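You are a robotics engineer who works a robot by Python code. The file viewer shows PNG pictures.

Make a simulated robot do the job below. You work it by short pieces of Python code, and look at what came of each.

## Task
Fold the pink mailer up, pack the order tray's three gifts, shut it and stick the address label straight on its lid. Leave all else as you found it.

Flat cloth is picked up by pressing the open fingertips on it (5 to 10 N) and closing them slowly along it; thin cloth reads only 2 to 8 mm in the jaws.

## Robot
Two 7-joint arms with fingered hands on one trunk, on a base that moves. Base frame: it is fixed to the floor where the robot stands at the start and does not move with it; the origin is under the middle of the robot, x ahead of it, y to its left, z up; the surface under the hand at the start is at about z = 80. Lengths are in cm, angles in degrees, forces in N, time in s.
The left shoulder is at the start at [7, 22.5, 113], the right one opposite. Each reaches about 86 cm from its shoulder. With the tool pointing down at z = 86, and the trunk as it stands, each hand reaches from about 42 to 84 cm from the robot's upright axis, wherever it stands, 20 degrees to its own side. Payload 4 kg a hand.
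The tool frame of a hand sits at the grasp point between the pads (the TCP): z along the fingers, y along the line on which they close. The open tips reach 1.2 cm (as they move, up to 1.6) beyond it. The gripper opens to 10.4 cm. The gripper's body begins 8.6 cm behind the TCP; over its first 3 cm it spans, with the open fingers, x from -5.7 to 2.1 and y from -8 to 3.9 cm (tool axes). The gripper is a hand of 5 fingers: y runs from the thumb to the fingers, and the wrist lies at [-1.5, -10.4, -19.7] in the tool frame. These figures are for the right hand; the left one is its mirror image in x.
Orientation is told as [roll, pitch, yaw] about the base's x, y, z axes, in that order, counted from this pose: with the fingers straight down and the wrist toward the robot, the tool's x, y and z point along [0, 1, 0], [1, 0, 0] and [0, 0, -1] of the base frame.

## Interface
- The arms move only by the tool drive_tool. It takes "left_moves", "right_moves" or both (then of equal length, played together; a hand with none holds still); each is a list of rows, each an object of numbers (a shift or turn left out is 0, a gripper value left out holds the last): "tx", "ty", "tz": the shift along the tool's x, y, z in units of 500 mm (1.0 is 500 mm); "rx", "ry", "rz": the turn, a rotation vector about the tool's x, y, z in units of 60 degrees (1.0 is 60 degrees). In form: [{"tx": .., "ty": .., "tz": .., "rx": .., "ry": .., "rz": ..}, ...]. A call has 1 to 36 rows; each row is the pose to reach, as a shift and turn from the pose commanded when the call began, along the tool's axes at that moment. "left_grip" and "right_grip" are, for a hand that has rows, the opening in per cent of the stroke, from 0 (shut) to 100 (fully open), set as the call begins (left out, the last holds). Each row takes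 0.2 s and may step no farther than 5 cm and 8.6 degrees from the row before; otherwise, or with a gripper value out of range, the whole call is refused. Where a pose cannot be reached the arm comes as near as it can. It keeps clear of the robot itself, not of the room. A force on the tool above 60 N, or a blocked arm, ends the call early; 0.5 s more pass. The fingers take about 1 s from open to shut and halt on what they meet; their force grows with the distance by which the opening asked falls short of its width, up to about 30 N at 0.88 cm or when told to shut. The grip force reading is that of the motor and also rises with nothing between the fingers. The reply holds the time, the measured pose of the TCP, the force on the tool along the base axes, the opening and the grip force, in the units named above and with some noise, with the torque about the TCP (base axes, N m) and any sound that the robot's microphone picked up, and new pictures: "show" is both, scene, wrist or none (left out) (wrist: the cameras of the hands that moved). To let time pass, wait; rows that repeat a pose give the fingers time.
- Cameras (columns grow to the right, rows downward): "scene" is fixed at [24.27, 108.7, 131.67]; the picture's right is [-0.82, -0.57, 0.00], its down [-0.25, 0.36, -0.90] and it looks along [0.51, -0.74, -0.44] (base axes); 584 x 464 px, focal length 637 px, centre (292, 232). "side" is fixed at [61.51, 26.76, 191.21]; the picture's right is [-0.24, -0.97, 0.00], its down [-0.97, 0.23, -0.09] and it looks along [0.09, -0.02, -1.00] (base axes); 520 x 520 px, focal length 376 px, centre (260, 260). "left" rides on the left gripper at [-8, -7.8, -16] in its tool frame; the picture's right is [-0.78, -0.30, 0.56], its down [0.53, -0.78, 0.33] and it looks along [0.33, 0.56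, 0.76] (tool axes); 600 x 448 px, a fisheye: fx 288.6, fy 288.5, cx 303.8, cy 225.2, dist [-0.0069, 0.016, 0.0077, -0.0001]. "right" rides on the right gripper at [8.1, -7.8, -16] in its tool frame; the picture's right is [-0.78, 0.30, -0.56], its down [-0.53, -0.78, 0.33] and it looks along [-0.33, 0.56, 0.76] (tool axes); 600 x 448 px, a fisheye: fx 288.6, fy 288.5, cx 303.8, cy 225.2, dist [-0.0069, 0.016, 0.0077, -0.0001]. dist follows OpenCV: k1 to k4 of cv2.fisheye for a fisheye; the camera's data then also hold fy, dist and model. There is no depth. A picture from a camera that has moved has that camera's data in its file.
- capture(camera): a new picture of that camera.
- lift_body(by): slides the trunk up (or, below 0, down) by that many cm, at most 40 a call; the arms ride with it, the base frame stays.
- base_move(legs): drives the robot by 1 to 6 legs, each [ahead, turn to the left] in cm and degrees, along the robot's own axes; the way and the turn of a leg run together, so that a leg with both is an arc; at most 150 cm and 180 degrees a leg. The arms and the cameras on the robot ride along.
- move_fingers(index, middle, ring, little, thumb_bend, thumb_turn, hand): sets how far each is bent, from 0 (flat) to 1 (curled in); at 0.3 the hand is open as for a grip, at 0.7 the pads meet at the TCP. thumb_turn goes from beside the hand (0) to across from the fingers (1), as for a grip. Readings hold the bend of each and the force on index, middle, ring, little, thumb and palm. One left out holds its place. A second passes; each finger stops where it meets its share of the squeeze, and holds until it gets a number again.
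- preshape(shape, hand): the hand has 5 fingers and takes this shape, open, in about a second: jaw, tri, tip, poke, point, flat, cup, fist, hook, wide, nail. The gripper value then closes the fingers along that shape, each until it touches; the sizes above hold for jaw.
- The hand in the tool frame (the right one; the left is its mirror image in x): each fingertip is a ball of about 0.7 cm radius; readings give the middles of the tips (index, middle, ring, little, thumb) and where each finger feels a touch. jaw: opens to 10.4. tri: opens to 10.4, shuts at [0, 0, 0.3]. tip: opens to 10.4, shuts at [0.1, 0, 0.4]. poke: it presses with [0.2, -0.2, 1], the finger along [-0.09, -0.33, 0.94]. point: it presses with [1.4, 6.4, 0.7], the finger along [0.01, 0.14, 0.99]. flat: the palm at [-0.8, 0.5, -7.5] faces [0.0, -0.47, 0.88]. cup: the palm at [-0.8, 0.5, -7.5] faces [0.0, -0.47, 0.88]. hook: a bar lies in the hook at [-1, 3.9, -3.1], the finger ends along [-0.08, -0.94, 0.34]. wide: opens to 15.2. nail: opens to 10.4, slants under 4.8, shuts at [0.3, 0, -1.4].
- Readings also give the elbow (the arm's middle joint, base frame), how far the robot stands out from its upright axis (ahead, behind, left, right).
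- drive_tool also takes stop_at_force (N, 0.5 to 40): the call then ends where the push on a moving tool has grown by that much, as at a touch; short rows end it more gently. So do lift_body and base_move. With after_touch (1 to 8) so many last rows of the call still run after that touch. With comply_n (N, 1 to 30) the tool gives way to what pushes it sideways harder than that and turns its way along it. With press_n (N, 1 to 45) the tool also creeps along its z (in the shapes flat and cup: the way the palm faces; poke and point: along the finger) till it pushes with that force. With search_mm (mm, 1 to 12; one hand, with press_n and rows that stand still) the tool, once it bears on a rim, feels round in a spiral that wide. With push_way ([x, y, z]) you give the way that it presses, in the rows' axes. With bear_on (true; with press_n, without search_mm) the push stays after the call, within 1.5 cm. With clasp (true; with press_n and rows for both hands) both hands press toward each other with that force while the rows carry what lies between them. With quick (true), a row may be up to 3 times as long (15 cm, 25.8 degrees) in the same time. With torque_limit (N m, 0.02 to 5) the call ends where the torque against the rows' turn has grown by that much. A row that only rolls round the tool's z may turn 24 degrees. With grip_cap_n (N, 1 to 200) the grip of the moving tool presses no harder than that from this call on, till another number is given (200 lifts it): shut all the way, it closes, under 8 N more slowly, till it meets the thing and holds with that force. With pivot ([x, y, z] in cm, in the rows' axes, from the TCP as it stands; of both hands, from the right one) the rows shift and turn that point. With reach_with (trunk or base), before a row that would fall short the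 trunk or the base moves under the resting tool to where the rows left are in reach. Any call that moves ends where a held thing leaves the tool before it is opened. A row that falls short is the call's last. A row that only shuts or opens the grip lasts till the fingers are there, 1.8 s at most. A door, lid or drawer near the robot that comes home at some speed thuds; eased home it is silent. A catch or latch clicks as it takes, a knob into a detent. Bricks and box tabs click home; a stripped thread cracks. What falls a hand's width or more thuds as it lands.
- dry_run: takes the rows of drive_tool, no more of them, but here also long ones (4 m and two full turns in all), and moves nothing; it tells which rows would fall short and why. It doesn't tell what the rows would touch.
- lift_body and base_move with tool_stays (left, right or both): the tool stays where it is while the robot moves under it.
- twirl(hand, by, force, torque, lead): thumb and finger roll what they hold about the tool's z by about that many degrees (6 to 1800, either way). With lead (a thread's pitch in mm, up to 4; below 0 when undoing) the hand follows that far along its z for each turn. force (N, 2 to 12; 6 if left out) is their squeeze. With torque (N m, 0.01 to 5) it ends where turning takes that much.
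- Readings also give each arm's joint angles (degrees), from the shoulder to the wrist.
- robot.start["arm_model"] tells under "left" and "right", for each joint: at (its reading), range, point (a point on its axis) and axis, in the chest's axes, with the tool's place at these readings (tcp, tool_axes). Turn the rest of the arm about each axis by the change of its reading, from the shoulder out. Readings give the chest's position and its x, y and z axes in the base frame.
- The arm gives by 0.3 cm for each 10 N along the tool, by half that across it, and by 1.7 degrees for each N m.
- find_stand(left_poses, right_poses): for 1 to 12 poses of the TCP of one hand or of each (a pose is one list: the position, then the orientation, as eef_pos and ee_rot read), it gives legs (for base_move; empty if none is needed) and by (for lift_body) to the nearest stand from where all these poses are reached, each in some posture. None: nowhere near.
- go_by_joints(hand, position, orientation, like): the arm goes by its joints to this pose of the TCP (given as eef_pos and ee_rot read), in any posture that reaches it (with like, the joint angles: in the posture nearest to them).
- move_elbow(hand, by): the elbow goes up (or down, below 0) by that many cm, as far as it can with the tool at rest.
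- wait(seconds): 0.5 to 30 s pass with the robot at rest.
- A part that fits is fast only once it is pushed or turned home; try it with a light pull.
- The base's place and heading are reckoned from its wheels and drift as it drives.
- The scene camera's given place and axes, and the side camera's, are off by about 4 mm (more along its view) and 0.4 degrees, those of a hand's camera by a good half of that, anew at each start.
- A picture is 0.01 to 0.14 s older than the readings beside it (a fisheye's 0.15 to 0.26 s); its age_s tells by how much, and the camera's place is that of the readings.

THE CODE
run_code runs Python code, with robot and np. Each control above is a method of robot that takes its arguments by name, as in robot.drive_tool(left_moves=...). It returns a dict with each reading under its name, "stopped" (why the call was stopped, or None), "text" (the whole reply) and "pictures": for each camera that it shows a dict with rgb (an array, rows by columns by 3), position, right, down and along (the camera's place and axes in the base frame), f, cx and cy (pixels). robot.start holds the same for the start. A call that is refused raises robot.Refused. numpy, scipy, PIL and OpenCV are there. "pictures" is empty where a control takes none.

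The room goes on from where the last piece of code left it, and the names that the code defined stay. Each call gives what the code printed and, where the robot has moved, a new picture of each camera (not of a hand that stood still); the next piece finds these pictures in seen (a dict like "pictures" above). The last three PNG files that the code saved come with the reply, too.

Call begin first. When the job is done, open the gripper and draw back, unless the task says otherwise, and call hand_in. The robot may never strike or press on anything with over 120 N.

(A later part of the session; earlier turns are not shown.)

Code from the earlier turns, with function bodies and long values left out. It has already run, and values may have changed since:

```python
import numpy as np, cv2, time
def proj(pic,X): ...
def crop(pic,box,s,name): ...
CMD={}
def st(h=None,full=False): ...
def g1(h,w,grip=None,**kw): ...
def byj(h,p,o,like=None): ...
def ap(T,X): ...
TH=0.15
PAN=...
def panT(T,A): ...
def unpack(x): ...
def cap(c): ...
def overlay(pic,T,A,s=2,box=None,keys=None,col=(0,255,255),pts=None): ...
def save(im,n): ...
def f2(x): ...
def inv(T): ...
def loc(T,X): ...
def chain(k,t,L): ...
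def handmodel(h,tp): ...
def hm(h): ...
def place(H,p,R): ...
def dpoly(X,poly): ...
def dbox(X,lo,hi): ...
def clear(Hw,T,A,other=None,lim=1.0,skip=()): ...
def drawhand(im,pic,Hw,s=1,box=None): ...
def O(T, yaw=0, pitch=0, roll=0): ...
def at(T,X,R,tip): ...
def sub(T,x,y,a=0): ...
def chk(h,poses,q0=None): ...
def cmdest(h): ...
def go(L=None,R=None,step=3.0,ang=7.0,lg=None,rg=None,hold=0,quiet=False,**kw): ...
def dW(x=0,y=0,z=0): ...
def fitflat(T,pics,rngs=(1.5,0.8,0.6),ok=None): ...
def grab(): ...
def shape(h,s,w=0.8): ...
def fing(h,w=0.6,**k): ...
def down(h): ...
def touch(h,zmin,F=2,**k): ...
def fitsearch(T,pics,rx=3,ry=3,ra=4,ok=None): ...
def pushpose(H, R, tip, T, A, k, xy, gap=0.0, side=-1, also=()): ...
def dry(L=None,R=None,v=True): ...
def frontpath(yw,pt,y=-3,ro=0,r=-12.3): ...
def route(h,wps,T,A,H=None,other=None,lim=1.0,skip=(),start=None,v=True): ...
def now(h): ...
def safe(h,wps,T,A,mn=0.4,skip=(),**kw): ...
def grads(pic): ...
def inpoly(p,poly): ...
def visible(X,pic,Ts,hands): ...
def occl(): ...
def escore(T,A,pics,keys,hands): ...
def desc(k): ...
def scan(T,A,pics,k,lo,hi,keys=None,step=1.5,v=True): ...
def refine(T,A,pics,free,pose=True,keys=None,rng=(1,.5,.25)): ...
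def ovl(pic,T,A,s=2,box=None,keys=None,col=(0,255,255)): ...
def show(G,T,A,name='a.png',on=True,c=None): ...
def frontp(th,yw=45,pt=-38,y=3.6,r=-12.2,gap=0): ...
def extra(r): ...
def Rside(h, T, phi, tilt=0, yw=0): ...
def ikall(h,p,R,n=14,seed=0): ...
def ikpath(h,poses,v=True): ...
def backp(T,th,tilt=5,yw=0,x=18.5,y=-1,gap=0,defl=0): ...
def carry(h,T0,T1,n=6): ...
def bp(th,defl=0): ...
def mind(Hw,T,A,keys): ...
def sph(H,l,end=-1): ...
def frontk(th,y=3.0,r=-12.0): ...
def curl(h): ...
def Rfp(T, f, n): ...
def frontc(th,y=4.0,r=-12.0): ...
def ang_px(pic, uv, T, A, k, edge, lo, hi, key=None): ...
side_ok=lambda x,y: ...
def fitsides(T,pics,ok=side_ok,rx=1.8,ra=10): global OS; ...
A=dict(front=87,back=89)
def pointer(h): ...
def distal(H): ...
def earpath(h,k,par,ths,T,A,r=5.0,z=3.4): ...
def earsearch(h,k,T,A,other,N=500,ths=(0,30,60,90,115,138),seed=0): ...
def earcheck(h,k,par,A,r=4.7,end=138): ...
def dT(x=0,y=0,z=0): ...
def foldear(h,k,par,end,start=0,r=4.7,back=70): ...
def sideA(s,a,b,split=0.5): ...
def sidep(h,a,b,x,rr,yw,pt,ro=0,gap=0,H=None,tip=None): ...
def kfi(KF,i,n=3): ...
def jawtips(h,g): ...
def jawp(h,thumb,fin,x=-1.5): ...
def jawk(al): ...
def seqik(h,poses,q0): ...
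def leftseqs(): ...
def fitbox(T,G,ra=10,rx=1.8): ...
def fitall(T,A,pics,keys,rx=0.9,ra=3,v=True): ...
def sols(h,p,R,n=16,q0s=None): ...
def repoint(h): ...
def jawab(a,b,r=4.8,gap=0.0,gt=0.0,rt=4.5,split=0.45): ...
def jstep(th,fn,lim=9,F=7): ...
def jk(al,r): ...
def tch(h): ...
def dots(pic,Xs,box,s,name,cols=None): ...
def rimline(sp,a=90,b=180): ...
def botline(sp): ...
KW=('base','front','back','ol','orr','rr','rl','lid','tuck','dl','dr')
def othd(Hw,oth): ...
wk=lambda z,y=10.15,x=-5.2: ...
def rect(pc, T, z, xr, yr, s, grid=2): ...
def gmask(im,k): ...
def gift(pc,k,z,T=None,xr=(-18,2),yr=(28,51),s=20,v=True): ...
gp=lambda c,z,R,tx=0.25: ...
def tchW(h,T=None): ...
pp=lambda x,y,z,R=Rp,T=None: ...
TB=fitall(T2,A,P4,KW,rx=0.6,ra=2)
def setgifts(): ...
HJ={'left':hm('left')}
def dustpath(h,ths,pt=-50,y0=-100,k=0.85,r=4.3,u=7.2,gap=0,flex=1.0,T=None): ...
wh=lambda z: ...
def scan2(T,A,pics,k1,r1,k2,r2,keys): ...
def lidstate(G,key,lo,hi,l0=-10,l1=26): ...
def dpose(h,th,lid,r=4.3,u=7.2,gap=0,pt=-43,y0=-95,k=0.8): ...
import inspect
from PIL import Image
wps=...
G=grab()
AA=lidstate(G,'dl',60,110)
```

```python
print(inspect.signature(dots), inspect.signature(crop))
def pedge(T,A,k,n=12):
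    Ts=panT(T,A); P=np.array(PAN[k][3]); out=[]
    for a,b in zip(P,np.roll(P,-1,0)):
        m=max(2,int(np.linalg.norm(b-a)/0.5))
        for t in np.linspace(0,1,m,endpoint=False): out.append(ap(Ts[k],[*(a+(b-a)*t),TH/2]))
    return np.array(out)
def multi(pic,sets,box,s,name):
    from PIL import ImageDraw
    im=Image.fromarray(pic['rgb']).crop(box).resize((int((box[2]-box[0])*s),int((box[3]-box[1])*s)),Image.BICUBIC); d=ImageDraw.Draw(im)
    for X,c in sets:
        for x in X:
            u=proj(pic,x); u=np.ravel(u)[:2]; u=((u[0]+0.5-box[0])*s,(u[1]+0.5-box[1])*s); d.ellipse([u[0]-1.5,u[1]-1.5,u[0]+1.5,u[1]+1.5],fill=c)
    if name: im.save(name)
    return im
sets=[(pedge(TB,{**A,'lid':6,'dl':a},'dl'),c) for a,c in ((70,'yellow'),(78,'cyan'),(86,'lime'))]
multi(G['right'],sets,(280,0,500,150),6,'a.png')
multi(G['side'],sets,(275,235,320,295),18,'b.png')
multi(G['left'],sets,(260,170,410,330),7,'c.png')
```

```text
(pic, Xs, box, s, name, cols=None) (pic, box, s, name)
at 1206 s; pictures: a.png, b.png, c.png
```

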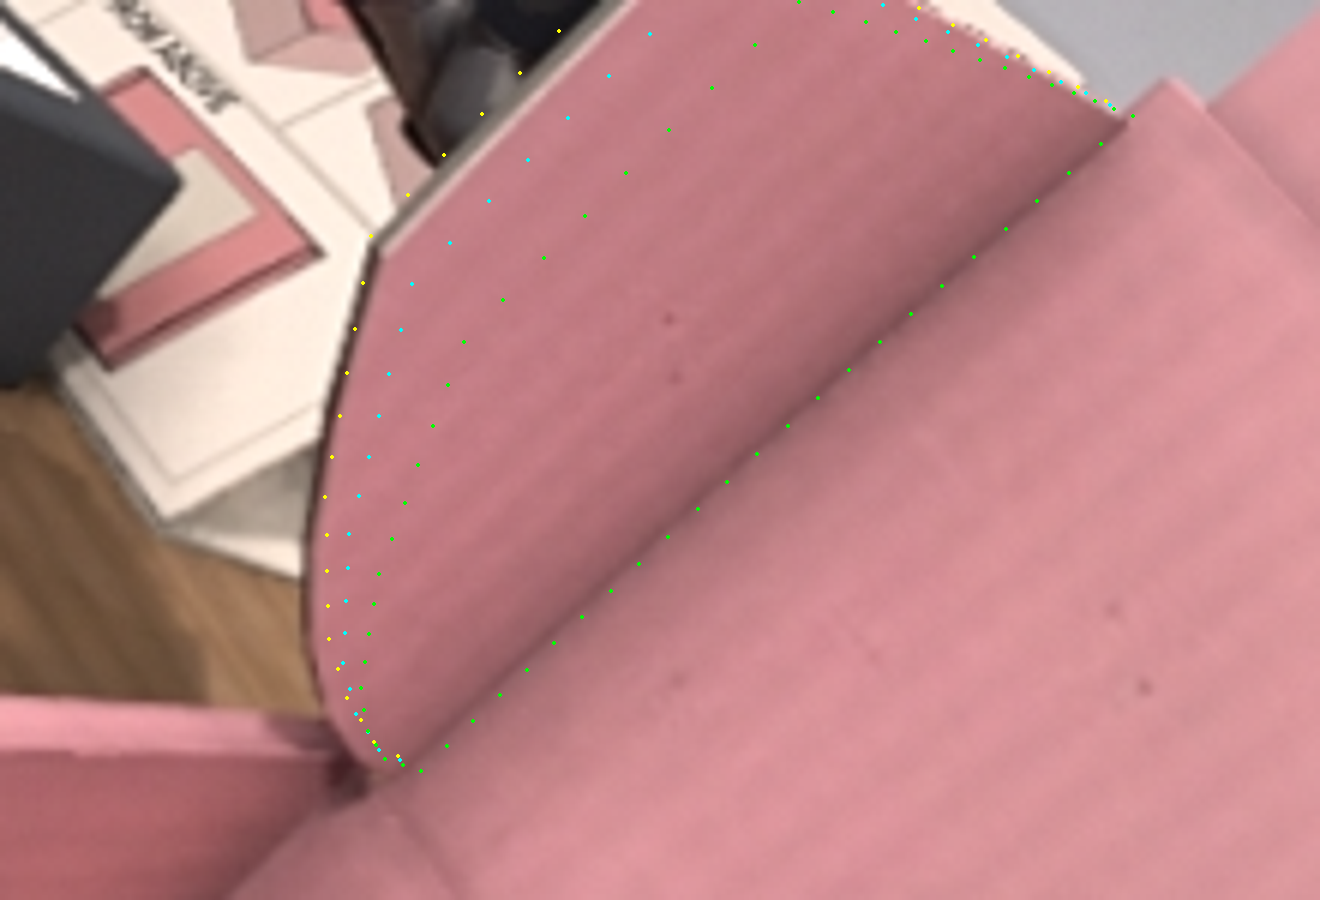

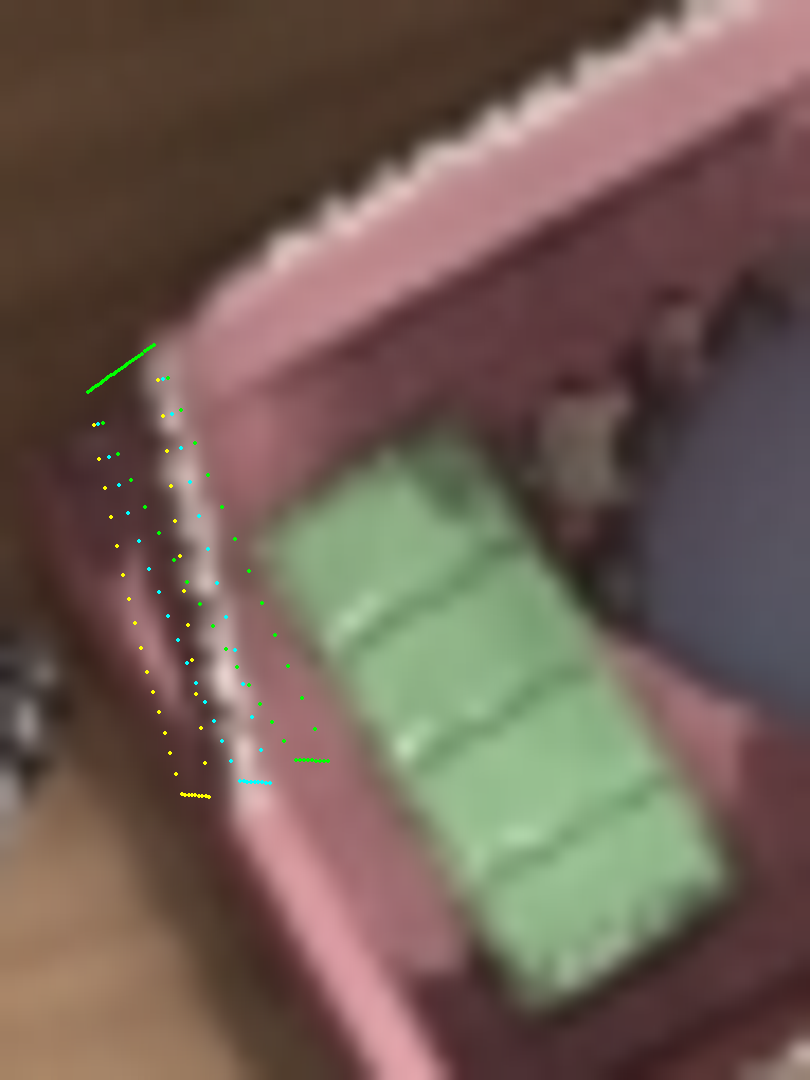

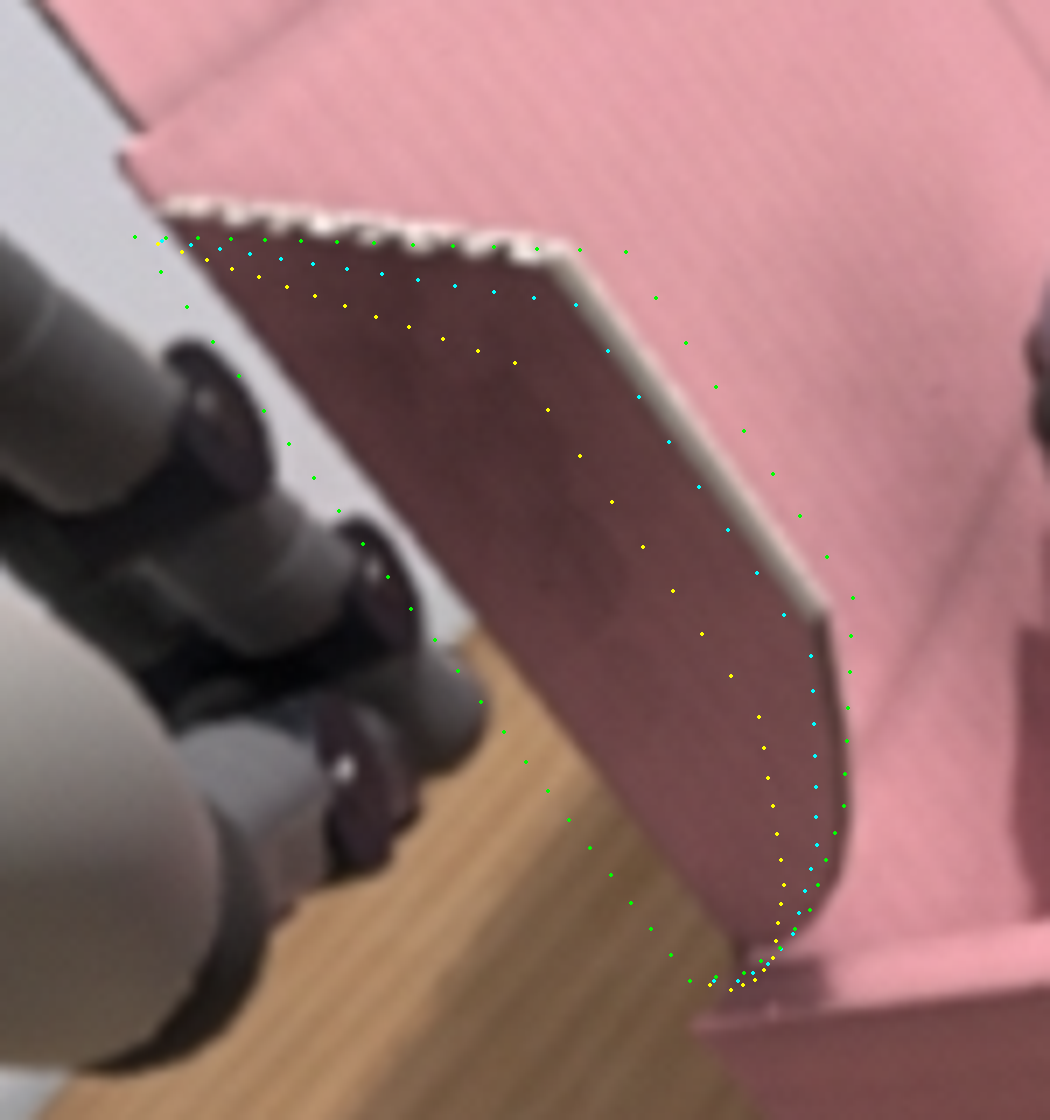

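```python
A['lid']=5; A['dl']=76
print('right vs flap', clear(now('right'),TB,{**A,'dl':126},lim=3))
wps=[dpose('left',80,4,y0=-58,k=0,gap=0.5),dpose('left',92,4,y0=-55,k=0),dpose('left',104,3,y0=-55,k=0),dpose('left',114,2,y0=-53,k=0),dpose('left',124,2,y0=-50,k=0)]
print(clear(place(HJ['left'],*wps[-1]) if False else now('left'),TB,A,lim=3))
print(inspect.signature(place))
print(dry(L=wps))
```

```text
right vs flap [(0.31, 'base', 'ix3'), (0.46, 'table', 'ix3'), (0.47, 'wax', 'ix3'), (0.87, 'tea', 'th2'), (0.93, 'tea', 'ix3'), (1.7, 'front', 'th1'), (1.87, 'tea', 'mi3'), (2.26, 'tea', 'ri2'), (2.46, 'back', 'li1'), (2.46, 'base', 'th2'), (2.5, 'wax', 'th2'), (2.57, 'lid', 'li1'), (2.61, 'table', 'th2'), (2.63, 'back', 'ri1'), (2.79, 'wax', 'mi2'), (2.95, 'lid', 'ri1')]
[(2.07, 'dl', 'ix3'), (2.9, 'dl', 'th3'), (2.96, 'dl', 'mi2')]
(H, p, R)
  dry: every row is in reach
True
at 1206 s; pictures: scene, side
```

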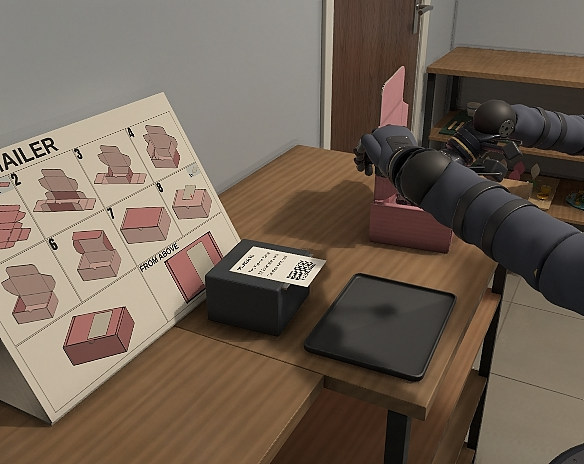

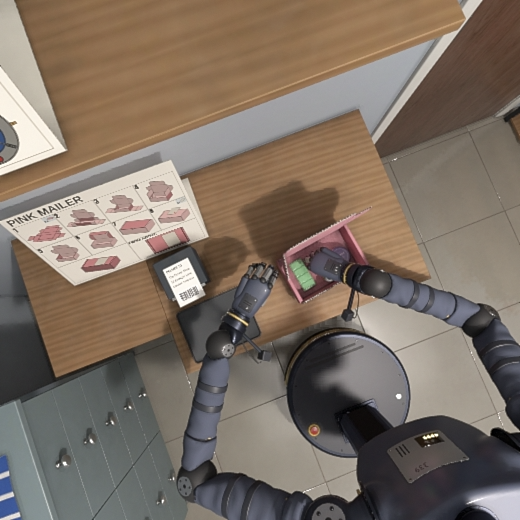

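```python
print(clear(place(HJ['left'],*wps[-1]),TB,{**A,'dl':124,'lid':2},other=now('right'),lim=3))
g1('left',wps,step=0.7,ang=3,hold=2)
G=grab(); 
def flapview(G,key,angs,lid,name='a.png',cams=('side','left','right'),T=None,AA=None):
    T=TB if T is None else T; AA=A if AA is None else AA
    sets=[(pedge(T,{**AA,'lid':lid,key:a},key),c) for a,c in zip(angs,('yellow','cyan','lime'))]
    ims=[]
    for c in cams:
        U=np.array([np.ravel(proj(G[c],x))[:2] for x in sets[1][0]]); m=(U.min(0)+U.max(0))/2; r=max((U.max(0)-U.min(0)).max()*0.75,22)
        box=tuple(int(v) for v in (m[0]-r,m[1]-r,m[0]+r,m[1]+r)); s=640/(box[2]-box[0])
        ims.append(multi(G[c],sets,box,s,None).resize((640,640)))
    o=Image.new('RGB',(640*len(ims),640)); [o.paste(im,(640*i,0)) for i,im in enumerate(ims)]; o.save(name)
flapview(G,'dl',(116,124,132),4)
```

```text
[(0.0, 'dl', 'mi2'), (0.19, 'dl', 'ix3'), (0.79, 'dl', 'th3'), (0.82, 'dl', 'ri2'), (1.04, 'lid', 'ri2'), (1.81, 'dl', 'li3'), (1.81, 'lid', 'li3'), (1.82, 'lid', 'mi2'), (2.24, 'tuck', 'ri1'), (2.34, 'tuck', 'mi1')]
L p [66.54 17.72 94.59] rpy [  0.1 -43.1 -35.2] F [-1.   2.6  0.2] w 0.0 ff [0.0, 2.0, 0.0, 0.0, 0.1, 0.1] j [ 29  46 -40 112  49 -22   5]
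at 1209 s; pictures: scene, left, side, a.png
```

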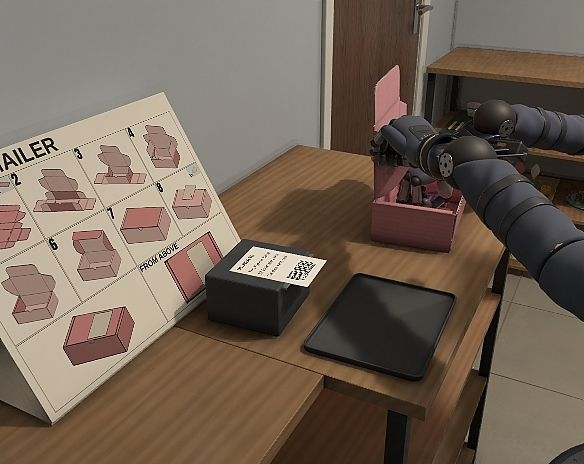

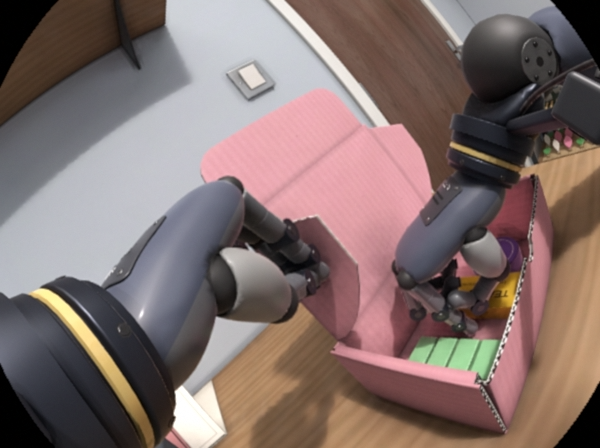

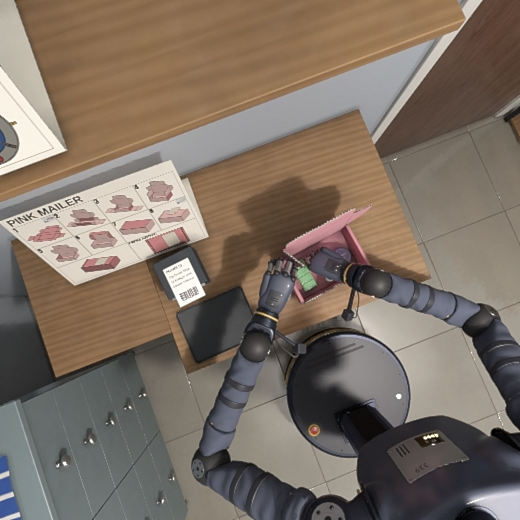

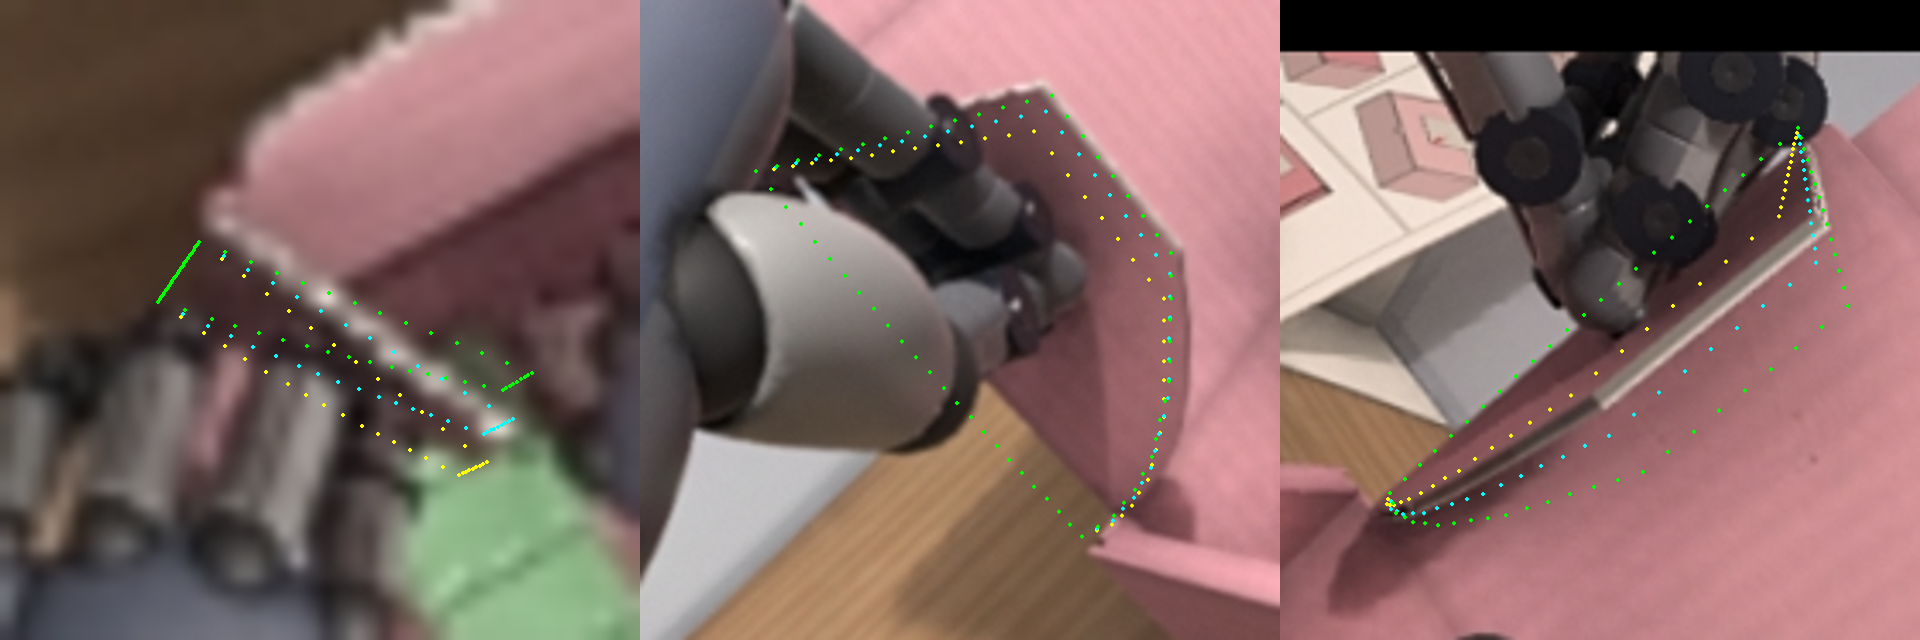

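```python
wps=[dpose('left',112,3,y0=-52,k=0),dpose('left',100,4,y0=-52,k=0),dpose('left',88,4,y0=-52,k=0,gap=0.5),dpose('left',78,4,y0=-52,k=0,gap=1.8)]
g1('left',wps,step=0.7,ang=3,hold=2)
G=grab(); P4=[G[c] for c in ('scene','side','left','right')]
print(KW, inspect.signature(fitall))
Tn=fitall(TB,A,P4,KW,1.0,3)
print(Tn)
```

```text
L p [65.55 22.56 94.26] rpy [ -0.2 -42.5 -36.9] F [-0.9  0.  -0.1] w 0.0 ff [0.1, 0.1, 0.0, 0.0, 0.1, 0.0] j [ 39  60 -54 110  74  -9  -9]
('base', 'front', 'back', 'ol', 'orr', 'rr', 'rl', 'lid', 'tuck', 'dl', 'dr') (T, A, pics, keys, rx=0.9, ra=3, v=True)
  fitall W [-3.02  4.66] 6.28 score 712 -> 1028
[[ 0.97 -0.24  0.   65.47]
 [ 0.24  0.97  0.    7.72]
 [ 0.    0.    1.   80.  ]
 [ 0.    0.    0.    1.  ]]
at 1211 s; pictures: scene, left, side
```

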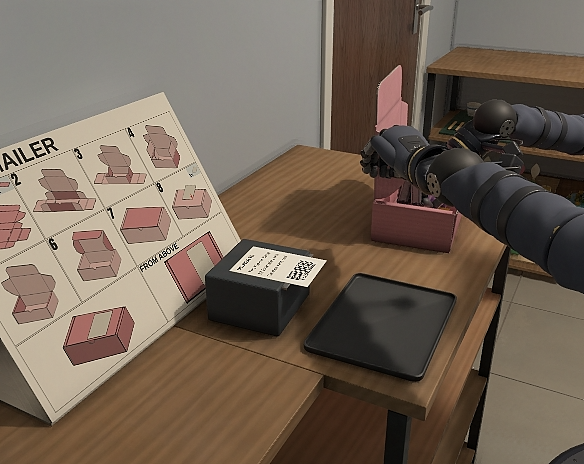

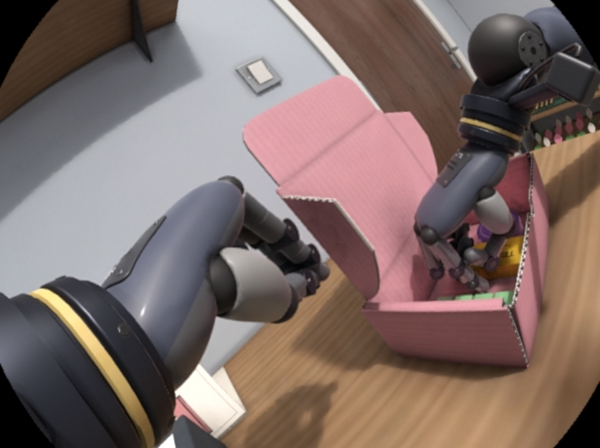

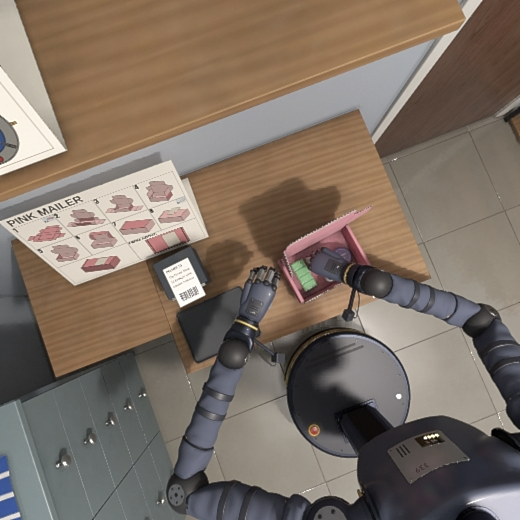

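```python
st()
lid=scan(Tn,A,P4,'lid',-10,15,step=1,keys=('lid','tuck'))
Tn=fitall(Tn,{**A,'lid':lid},P4,KW,0.6,2)
lid=scan(Tn,A,P4,'lid',-10,15,step=1,keys=('lid','tuck'))
show(G,Tn,{**A,'lid':lid,'dl':84},'a.png')
flapview(G,'dl',(76,84,92),lid,'b.png',T=Tn)
```

```text
L p [65.55 22.56 94.26] rpy [ -0.2 -42.5 -36.9] F [-0.9  0.  -0.1] w 0.0 ff [0.1, 0.1, 0.0, 0.0, 0.1, 0.0] j [ 39  60 -54 110  74  -9  -9]
R p [65.42 10.6  81.19] rpy [  0.1 -11.5  50.2] F [ 0.2 -1.8 14.1] w 0.02 ff [14.0, 0.0, 0.0, 0.0, 0.0, 0.0] j [ 36  18 -51  96  31 -57  11]
  scan lid [(1.0, 212), (8.0, 158)] med 123
  fitall W [-3.02  4.66] 6.43 score 1084 -> 1089
  scan lid [(1.0, 214), (8.0, 158)] med 123
at 1211 s; pictures: a.png, b.png
```

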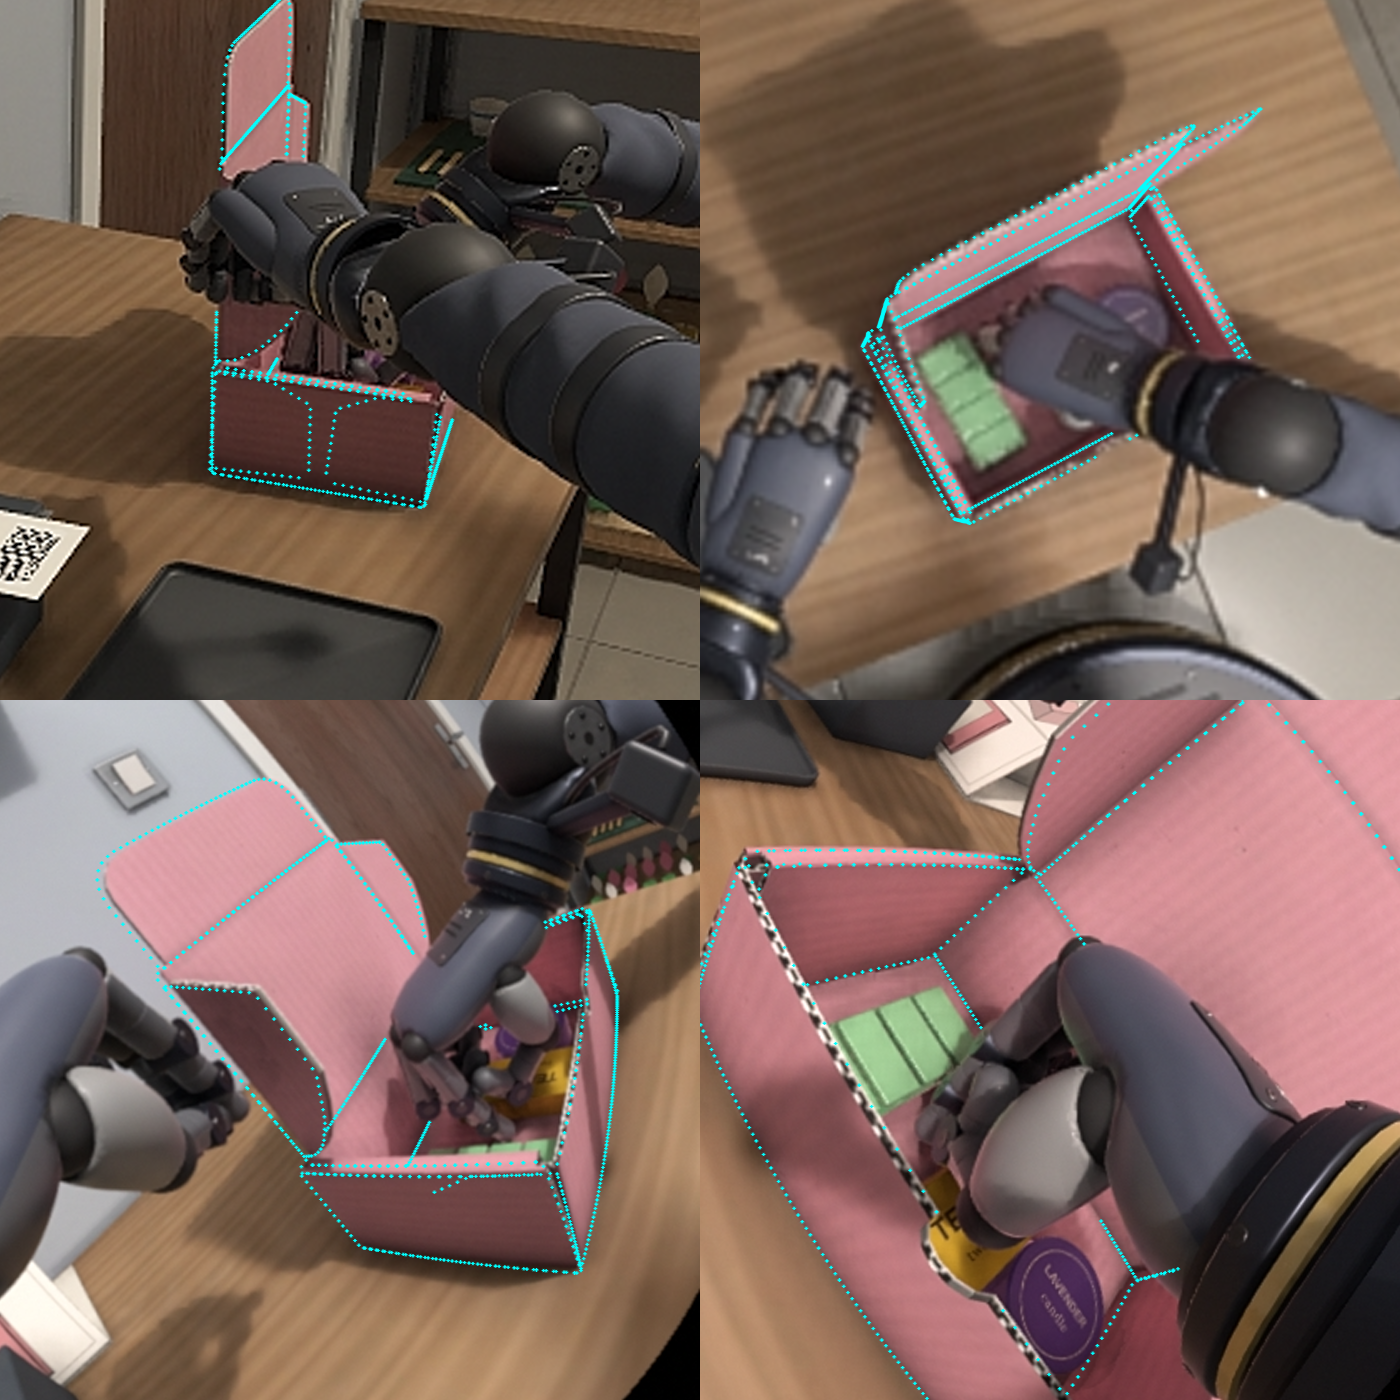

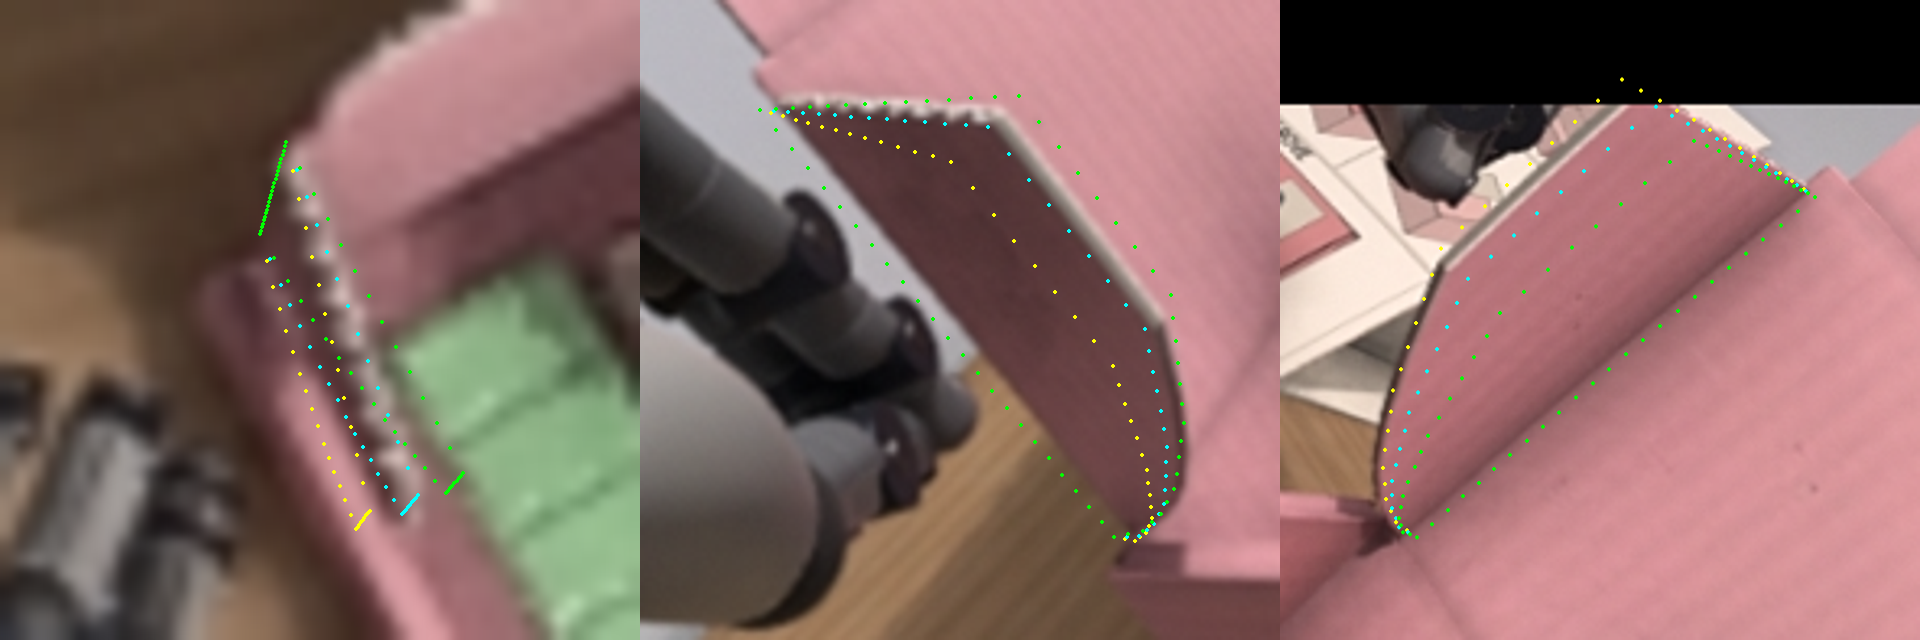

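```python
TB=Tn; setgifts(); A['lid']=1; A['dl']=82
wps=[dpose('left',84,1,y0=-52,k=0,gap=0.5),dpose('left',96,1,y0=-52,k=0),dpose('left',108,1,y0=-52,k=0),dpose('left',119,1,y0=-48,k=0),dpose('left',130,1,y0=-42,k=0)]
print(clear(place(HJ['left'],*wps[-1]),TB,{**A,'dl':130,'lid':1},other=now('right'),lim=3))
print([c for c in clear(now('right'),TB,{**A,'dl':132},lim=4) if c[1]=='dl'])
if dry(L=wps):
    g1('left',wps,step=0.7,ang=3,hold=2)
    G=grab(); flapview(G,'dl',(122,130,138),0)
```

```text
[(0.0, 'dl', 'mi2'), (0.1, 'dl', 'ix3'), (0.72, 'dl', 'th3'), (0.88, 'dl', 'ri2'), (1.13, 'lid', 'ri2'), (1.75, 'lid', 'mi2'), (1.89, 'dl', 'li3'), (1.89, 'lid', 'li3'), (2.3, 'tuck', 'ri1'), (2.36, 'tuck', 'mi1'), (2.99, 'lid', 'th3')]
[(3.07, 'dl', 'ix1'), (3.29, 'dl', 'mi1'), (3.42, 'dl', 'palm')]
  dry: every row is in reach
L p [66.66 16.8  94.71] rpy [  0.  -43.2 -27.8] F [-2.   2.8  0.1] w 0.0 ff [0.1, 2.4, 0.1, 0.0, 0.0, 0.0] j [ 21  36 -31 116  31 -32  13]
at 1214 s; pictures: scene, left, side, a.png
```

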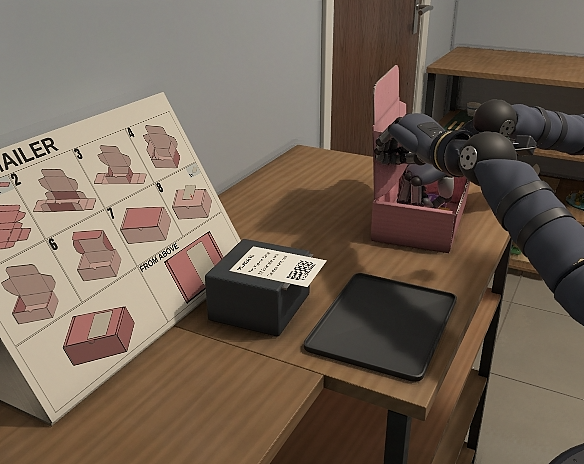

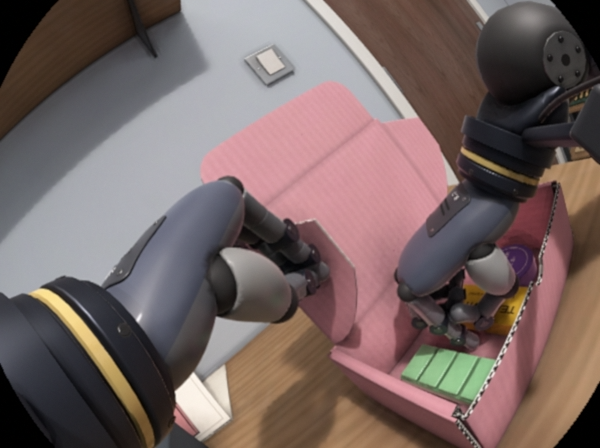

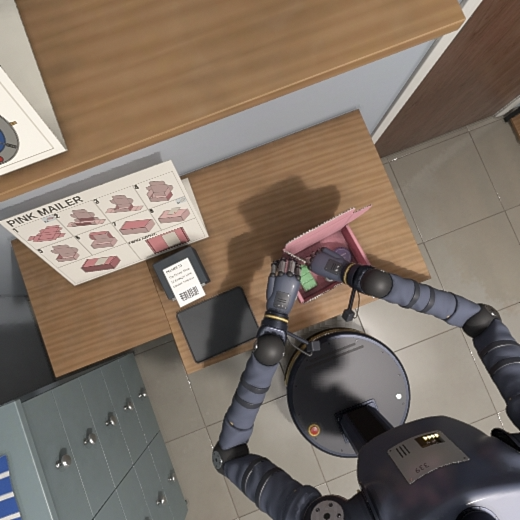

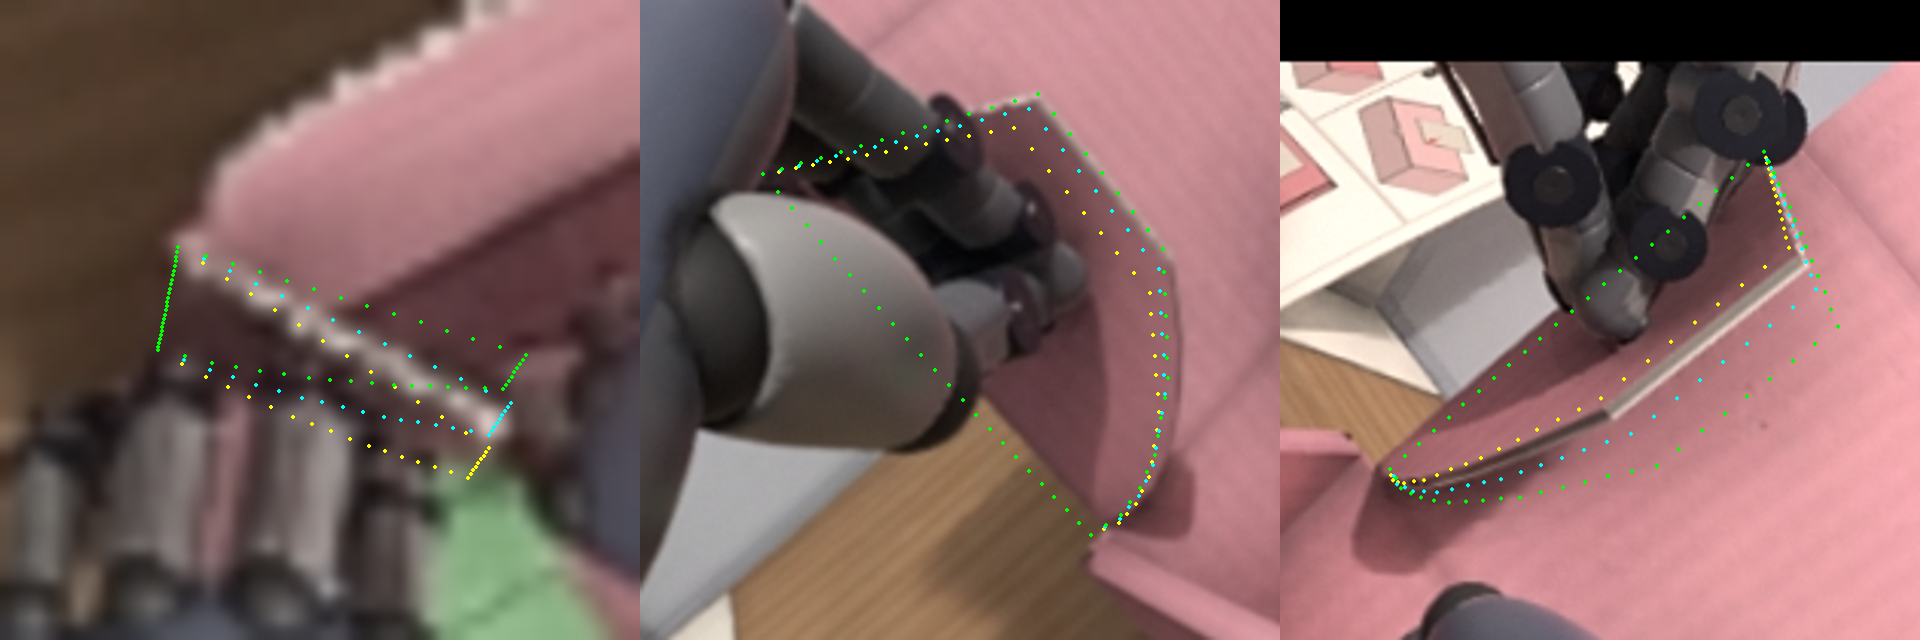

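```python
wps=[dpose('left',118,1,y0=-45,k=0),dpose('left',104,1,y0=-45,k=0),dpose('left',92,1,y0=-45,k=0,gap=0.5),dpose('left',82,1,y0=-45,k=0,gap=2.0)]
g1('left',wps,step=0.8,ang=3,hold=2)
G=grab(); P4=[G[c] for c in ('scene','side','left','right')]
lid=scan(TB,A,P4,'lid',-10,15,step=1,keys=('lid','tuck'))
Tn=fitall(TB,{**A,'lid':lid},P4,KW,0.6,2)
flapview(G,'dl',(78,86,94),lid,'b.png',T=Tn)
```

```text
L p [65.26 22.01 94.59] rpy [  0.  -43.2 -30.8] F [-0.5 -0.8 -0.3] w 0.0 ff [0.1, 0.1, 0.1, 0.0, 0.0, 0.0] j [ 23  51 -34 115  47 -20   8]
  scan lid [(0.0, 218), (8.0, 167)] med 138
  fitall W [-2.93  4.27] 6.72 score 1069 -> 1117
at 1217 s; pictures: scene, left, side, b.png
```

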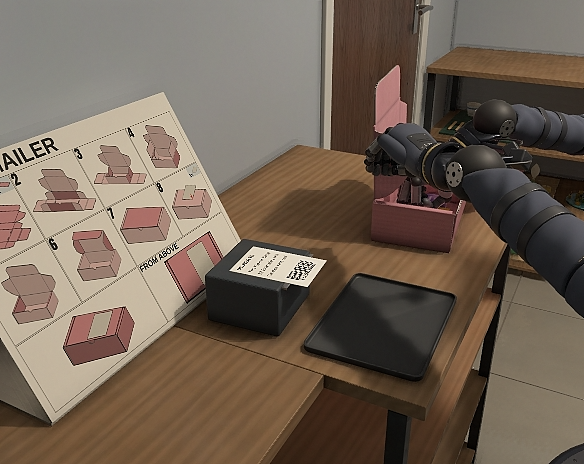

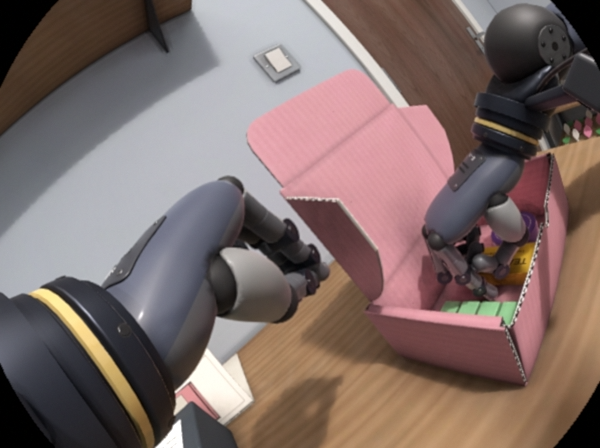

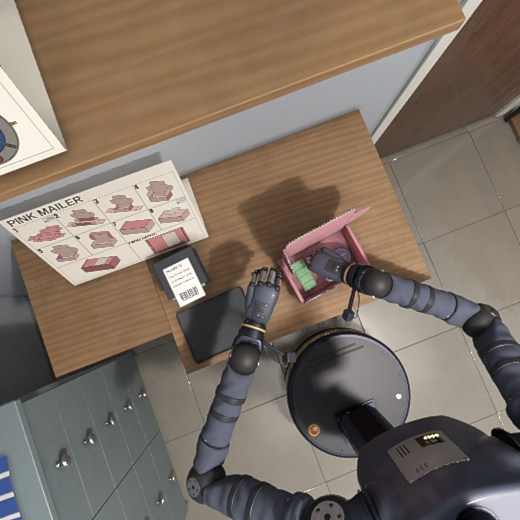

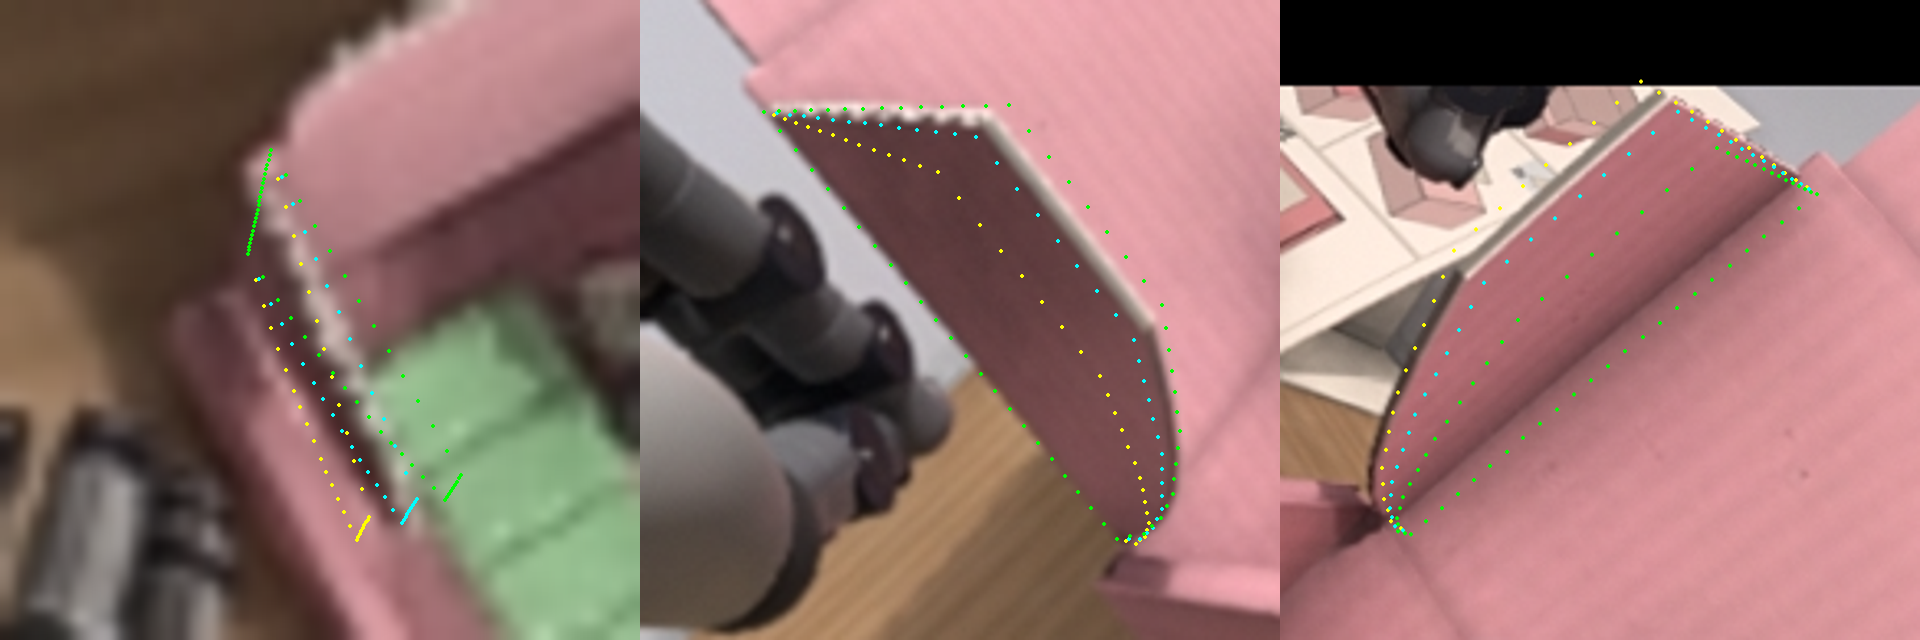

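```python
TB=Tn; setgifts(); A['lid']=0; A['dl']=87
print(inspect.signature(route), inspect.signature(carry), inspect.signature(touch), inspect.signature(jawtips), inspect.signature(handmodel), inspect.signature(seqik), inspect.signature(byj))
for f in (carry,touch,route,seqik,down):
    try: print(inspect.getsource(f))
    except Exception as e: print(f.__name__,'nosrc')
CMD['right']=cmdest('right')
pL,RL=CMD['left']
wl=[(pL+TB[:3,:3]@np.array([-3,5,5.]),RL)]
print(route('left',wl,TB,A,other=now('right')))
pR,RR=CMD['right']
wr=[(pR+np.array([0,0,3.]),RR),(pR+np.array([0,0,9.]),RR),(pR+TB[:3,:3]@np.array([-4,-6,15.]),RR)]
print(route('right',wr,TB,A,other=now('left')))
```

```text
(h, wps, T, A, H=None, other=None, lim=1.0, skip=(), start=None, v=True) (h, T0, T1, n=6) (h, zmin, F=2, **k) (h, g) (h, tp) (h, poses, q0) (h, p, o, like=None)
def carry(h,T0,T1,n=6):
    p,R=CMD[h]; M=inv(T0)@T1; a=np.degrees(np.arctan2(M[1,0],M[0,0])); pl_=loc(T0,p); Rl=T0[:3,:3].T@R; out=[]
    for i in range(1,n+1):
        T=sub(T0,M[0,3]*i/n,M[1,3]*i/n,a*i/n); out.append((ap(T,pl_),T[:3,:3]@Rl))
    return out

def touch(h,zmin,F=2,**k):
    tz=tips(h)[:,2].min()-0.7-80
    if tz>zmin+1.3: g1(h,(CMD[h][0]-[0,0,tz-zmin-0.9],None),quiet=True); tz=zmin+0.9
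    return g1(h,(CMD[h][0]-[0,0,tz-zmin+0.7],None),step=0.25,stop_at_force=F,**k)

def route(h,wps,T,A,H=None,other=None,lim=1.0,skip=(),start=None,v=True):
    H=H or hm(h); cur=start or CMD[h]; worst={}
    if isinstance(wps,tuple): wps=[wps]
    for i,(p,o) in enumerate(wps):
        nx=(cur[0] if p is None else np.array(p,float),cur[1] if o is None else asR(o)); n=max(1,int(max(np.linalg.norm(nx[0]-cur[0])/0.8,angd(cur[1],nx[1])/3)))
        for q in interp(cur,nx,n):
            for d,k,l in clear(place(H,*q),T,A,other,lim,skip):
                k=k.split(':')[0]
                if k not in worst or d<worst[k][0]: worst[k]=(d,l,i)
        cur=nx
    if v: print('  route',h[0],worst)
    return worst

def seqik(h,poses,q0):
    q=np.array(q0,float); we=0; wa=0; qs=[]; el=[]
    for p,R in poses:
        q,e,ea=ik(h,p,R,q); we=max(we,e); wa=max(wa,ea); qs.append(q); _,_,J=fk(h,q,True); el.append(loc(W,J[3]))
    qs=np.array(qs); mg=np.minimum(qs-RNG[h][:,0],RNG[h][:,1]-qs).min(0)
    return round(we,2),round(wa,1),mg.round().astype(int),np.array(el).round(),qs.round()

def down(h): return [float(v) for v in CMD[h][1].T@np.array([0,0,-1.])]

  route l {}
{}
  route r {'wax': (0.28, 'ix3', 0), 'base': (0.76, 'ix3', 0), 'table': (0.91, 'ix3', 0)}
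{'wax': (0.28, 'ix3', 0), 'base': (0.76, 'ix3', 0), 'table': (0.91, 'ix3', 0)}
at 1217 s; pictures: none, as the robot has not moved
```

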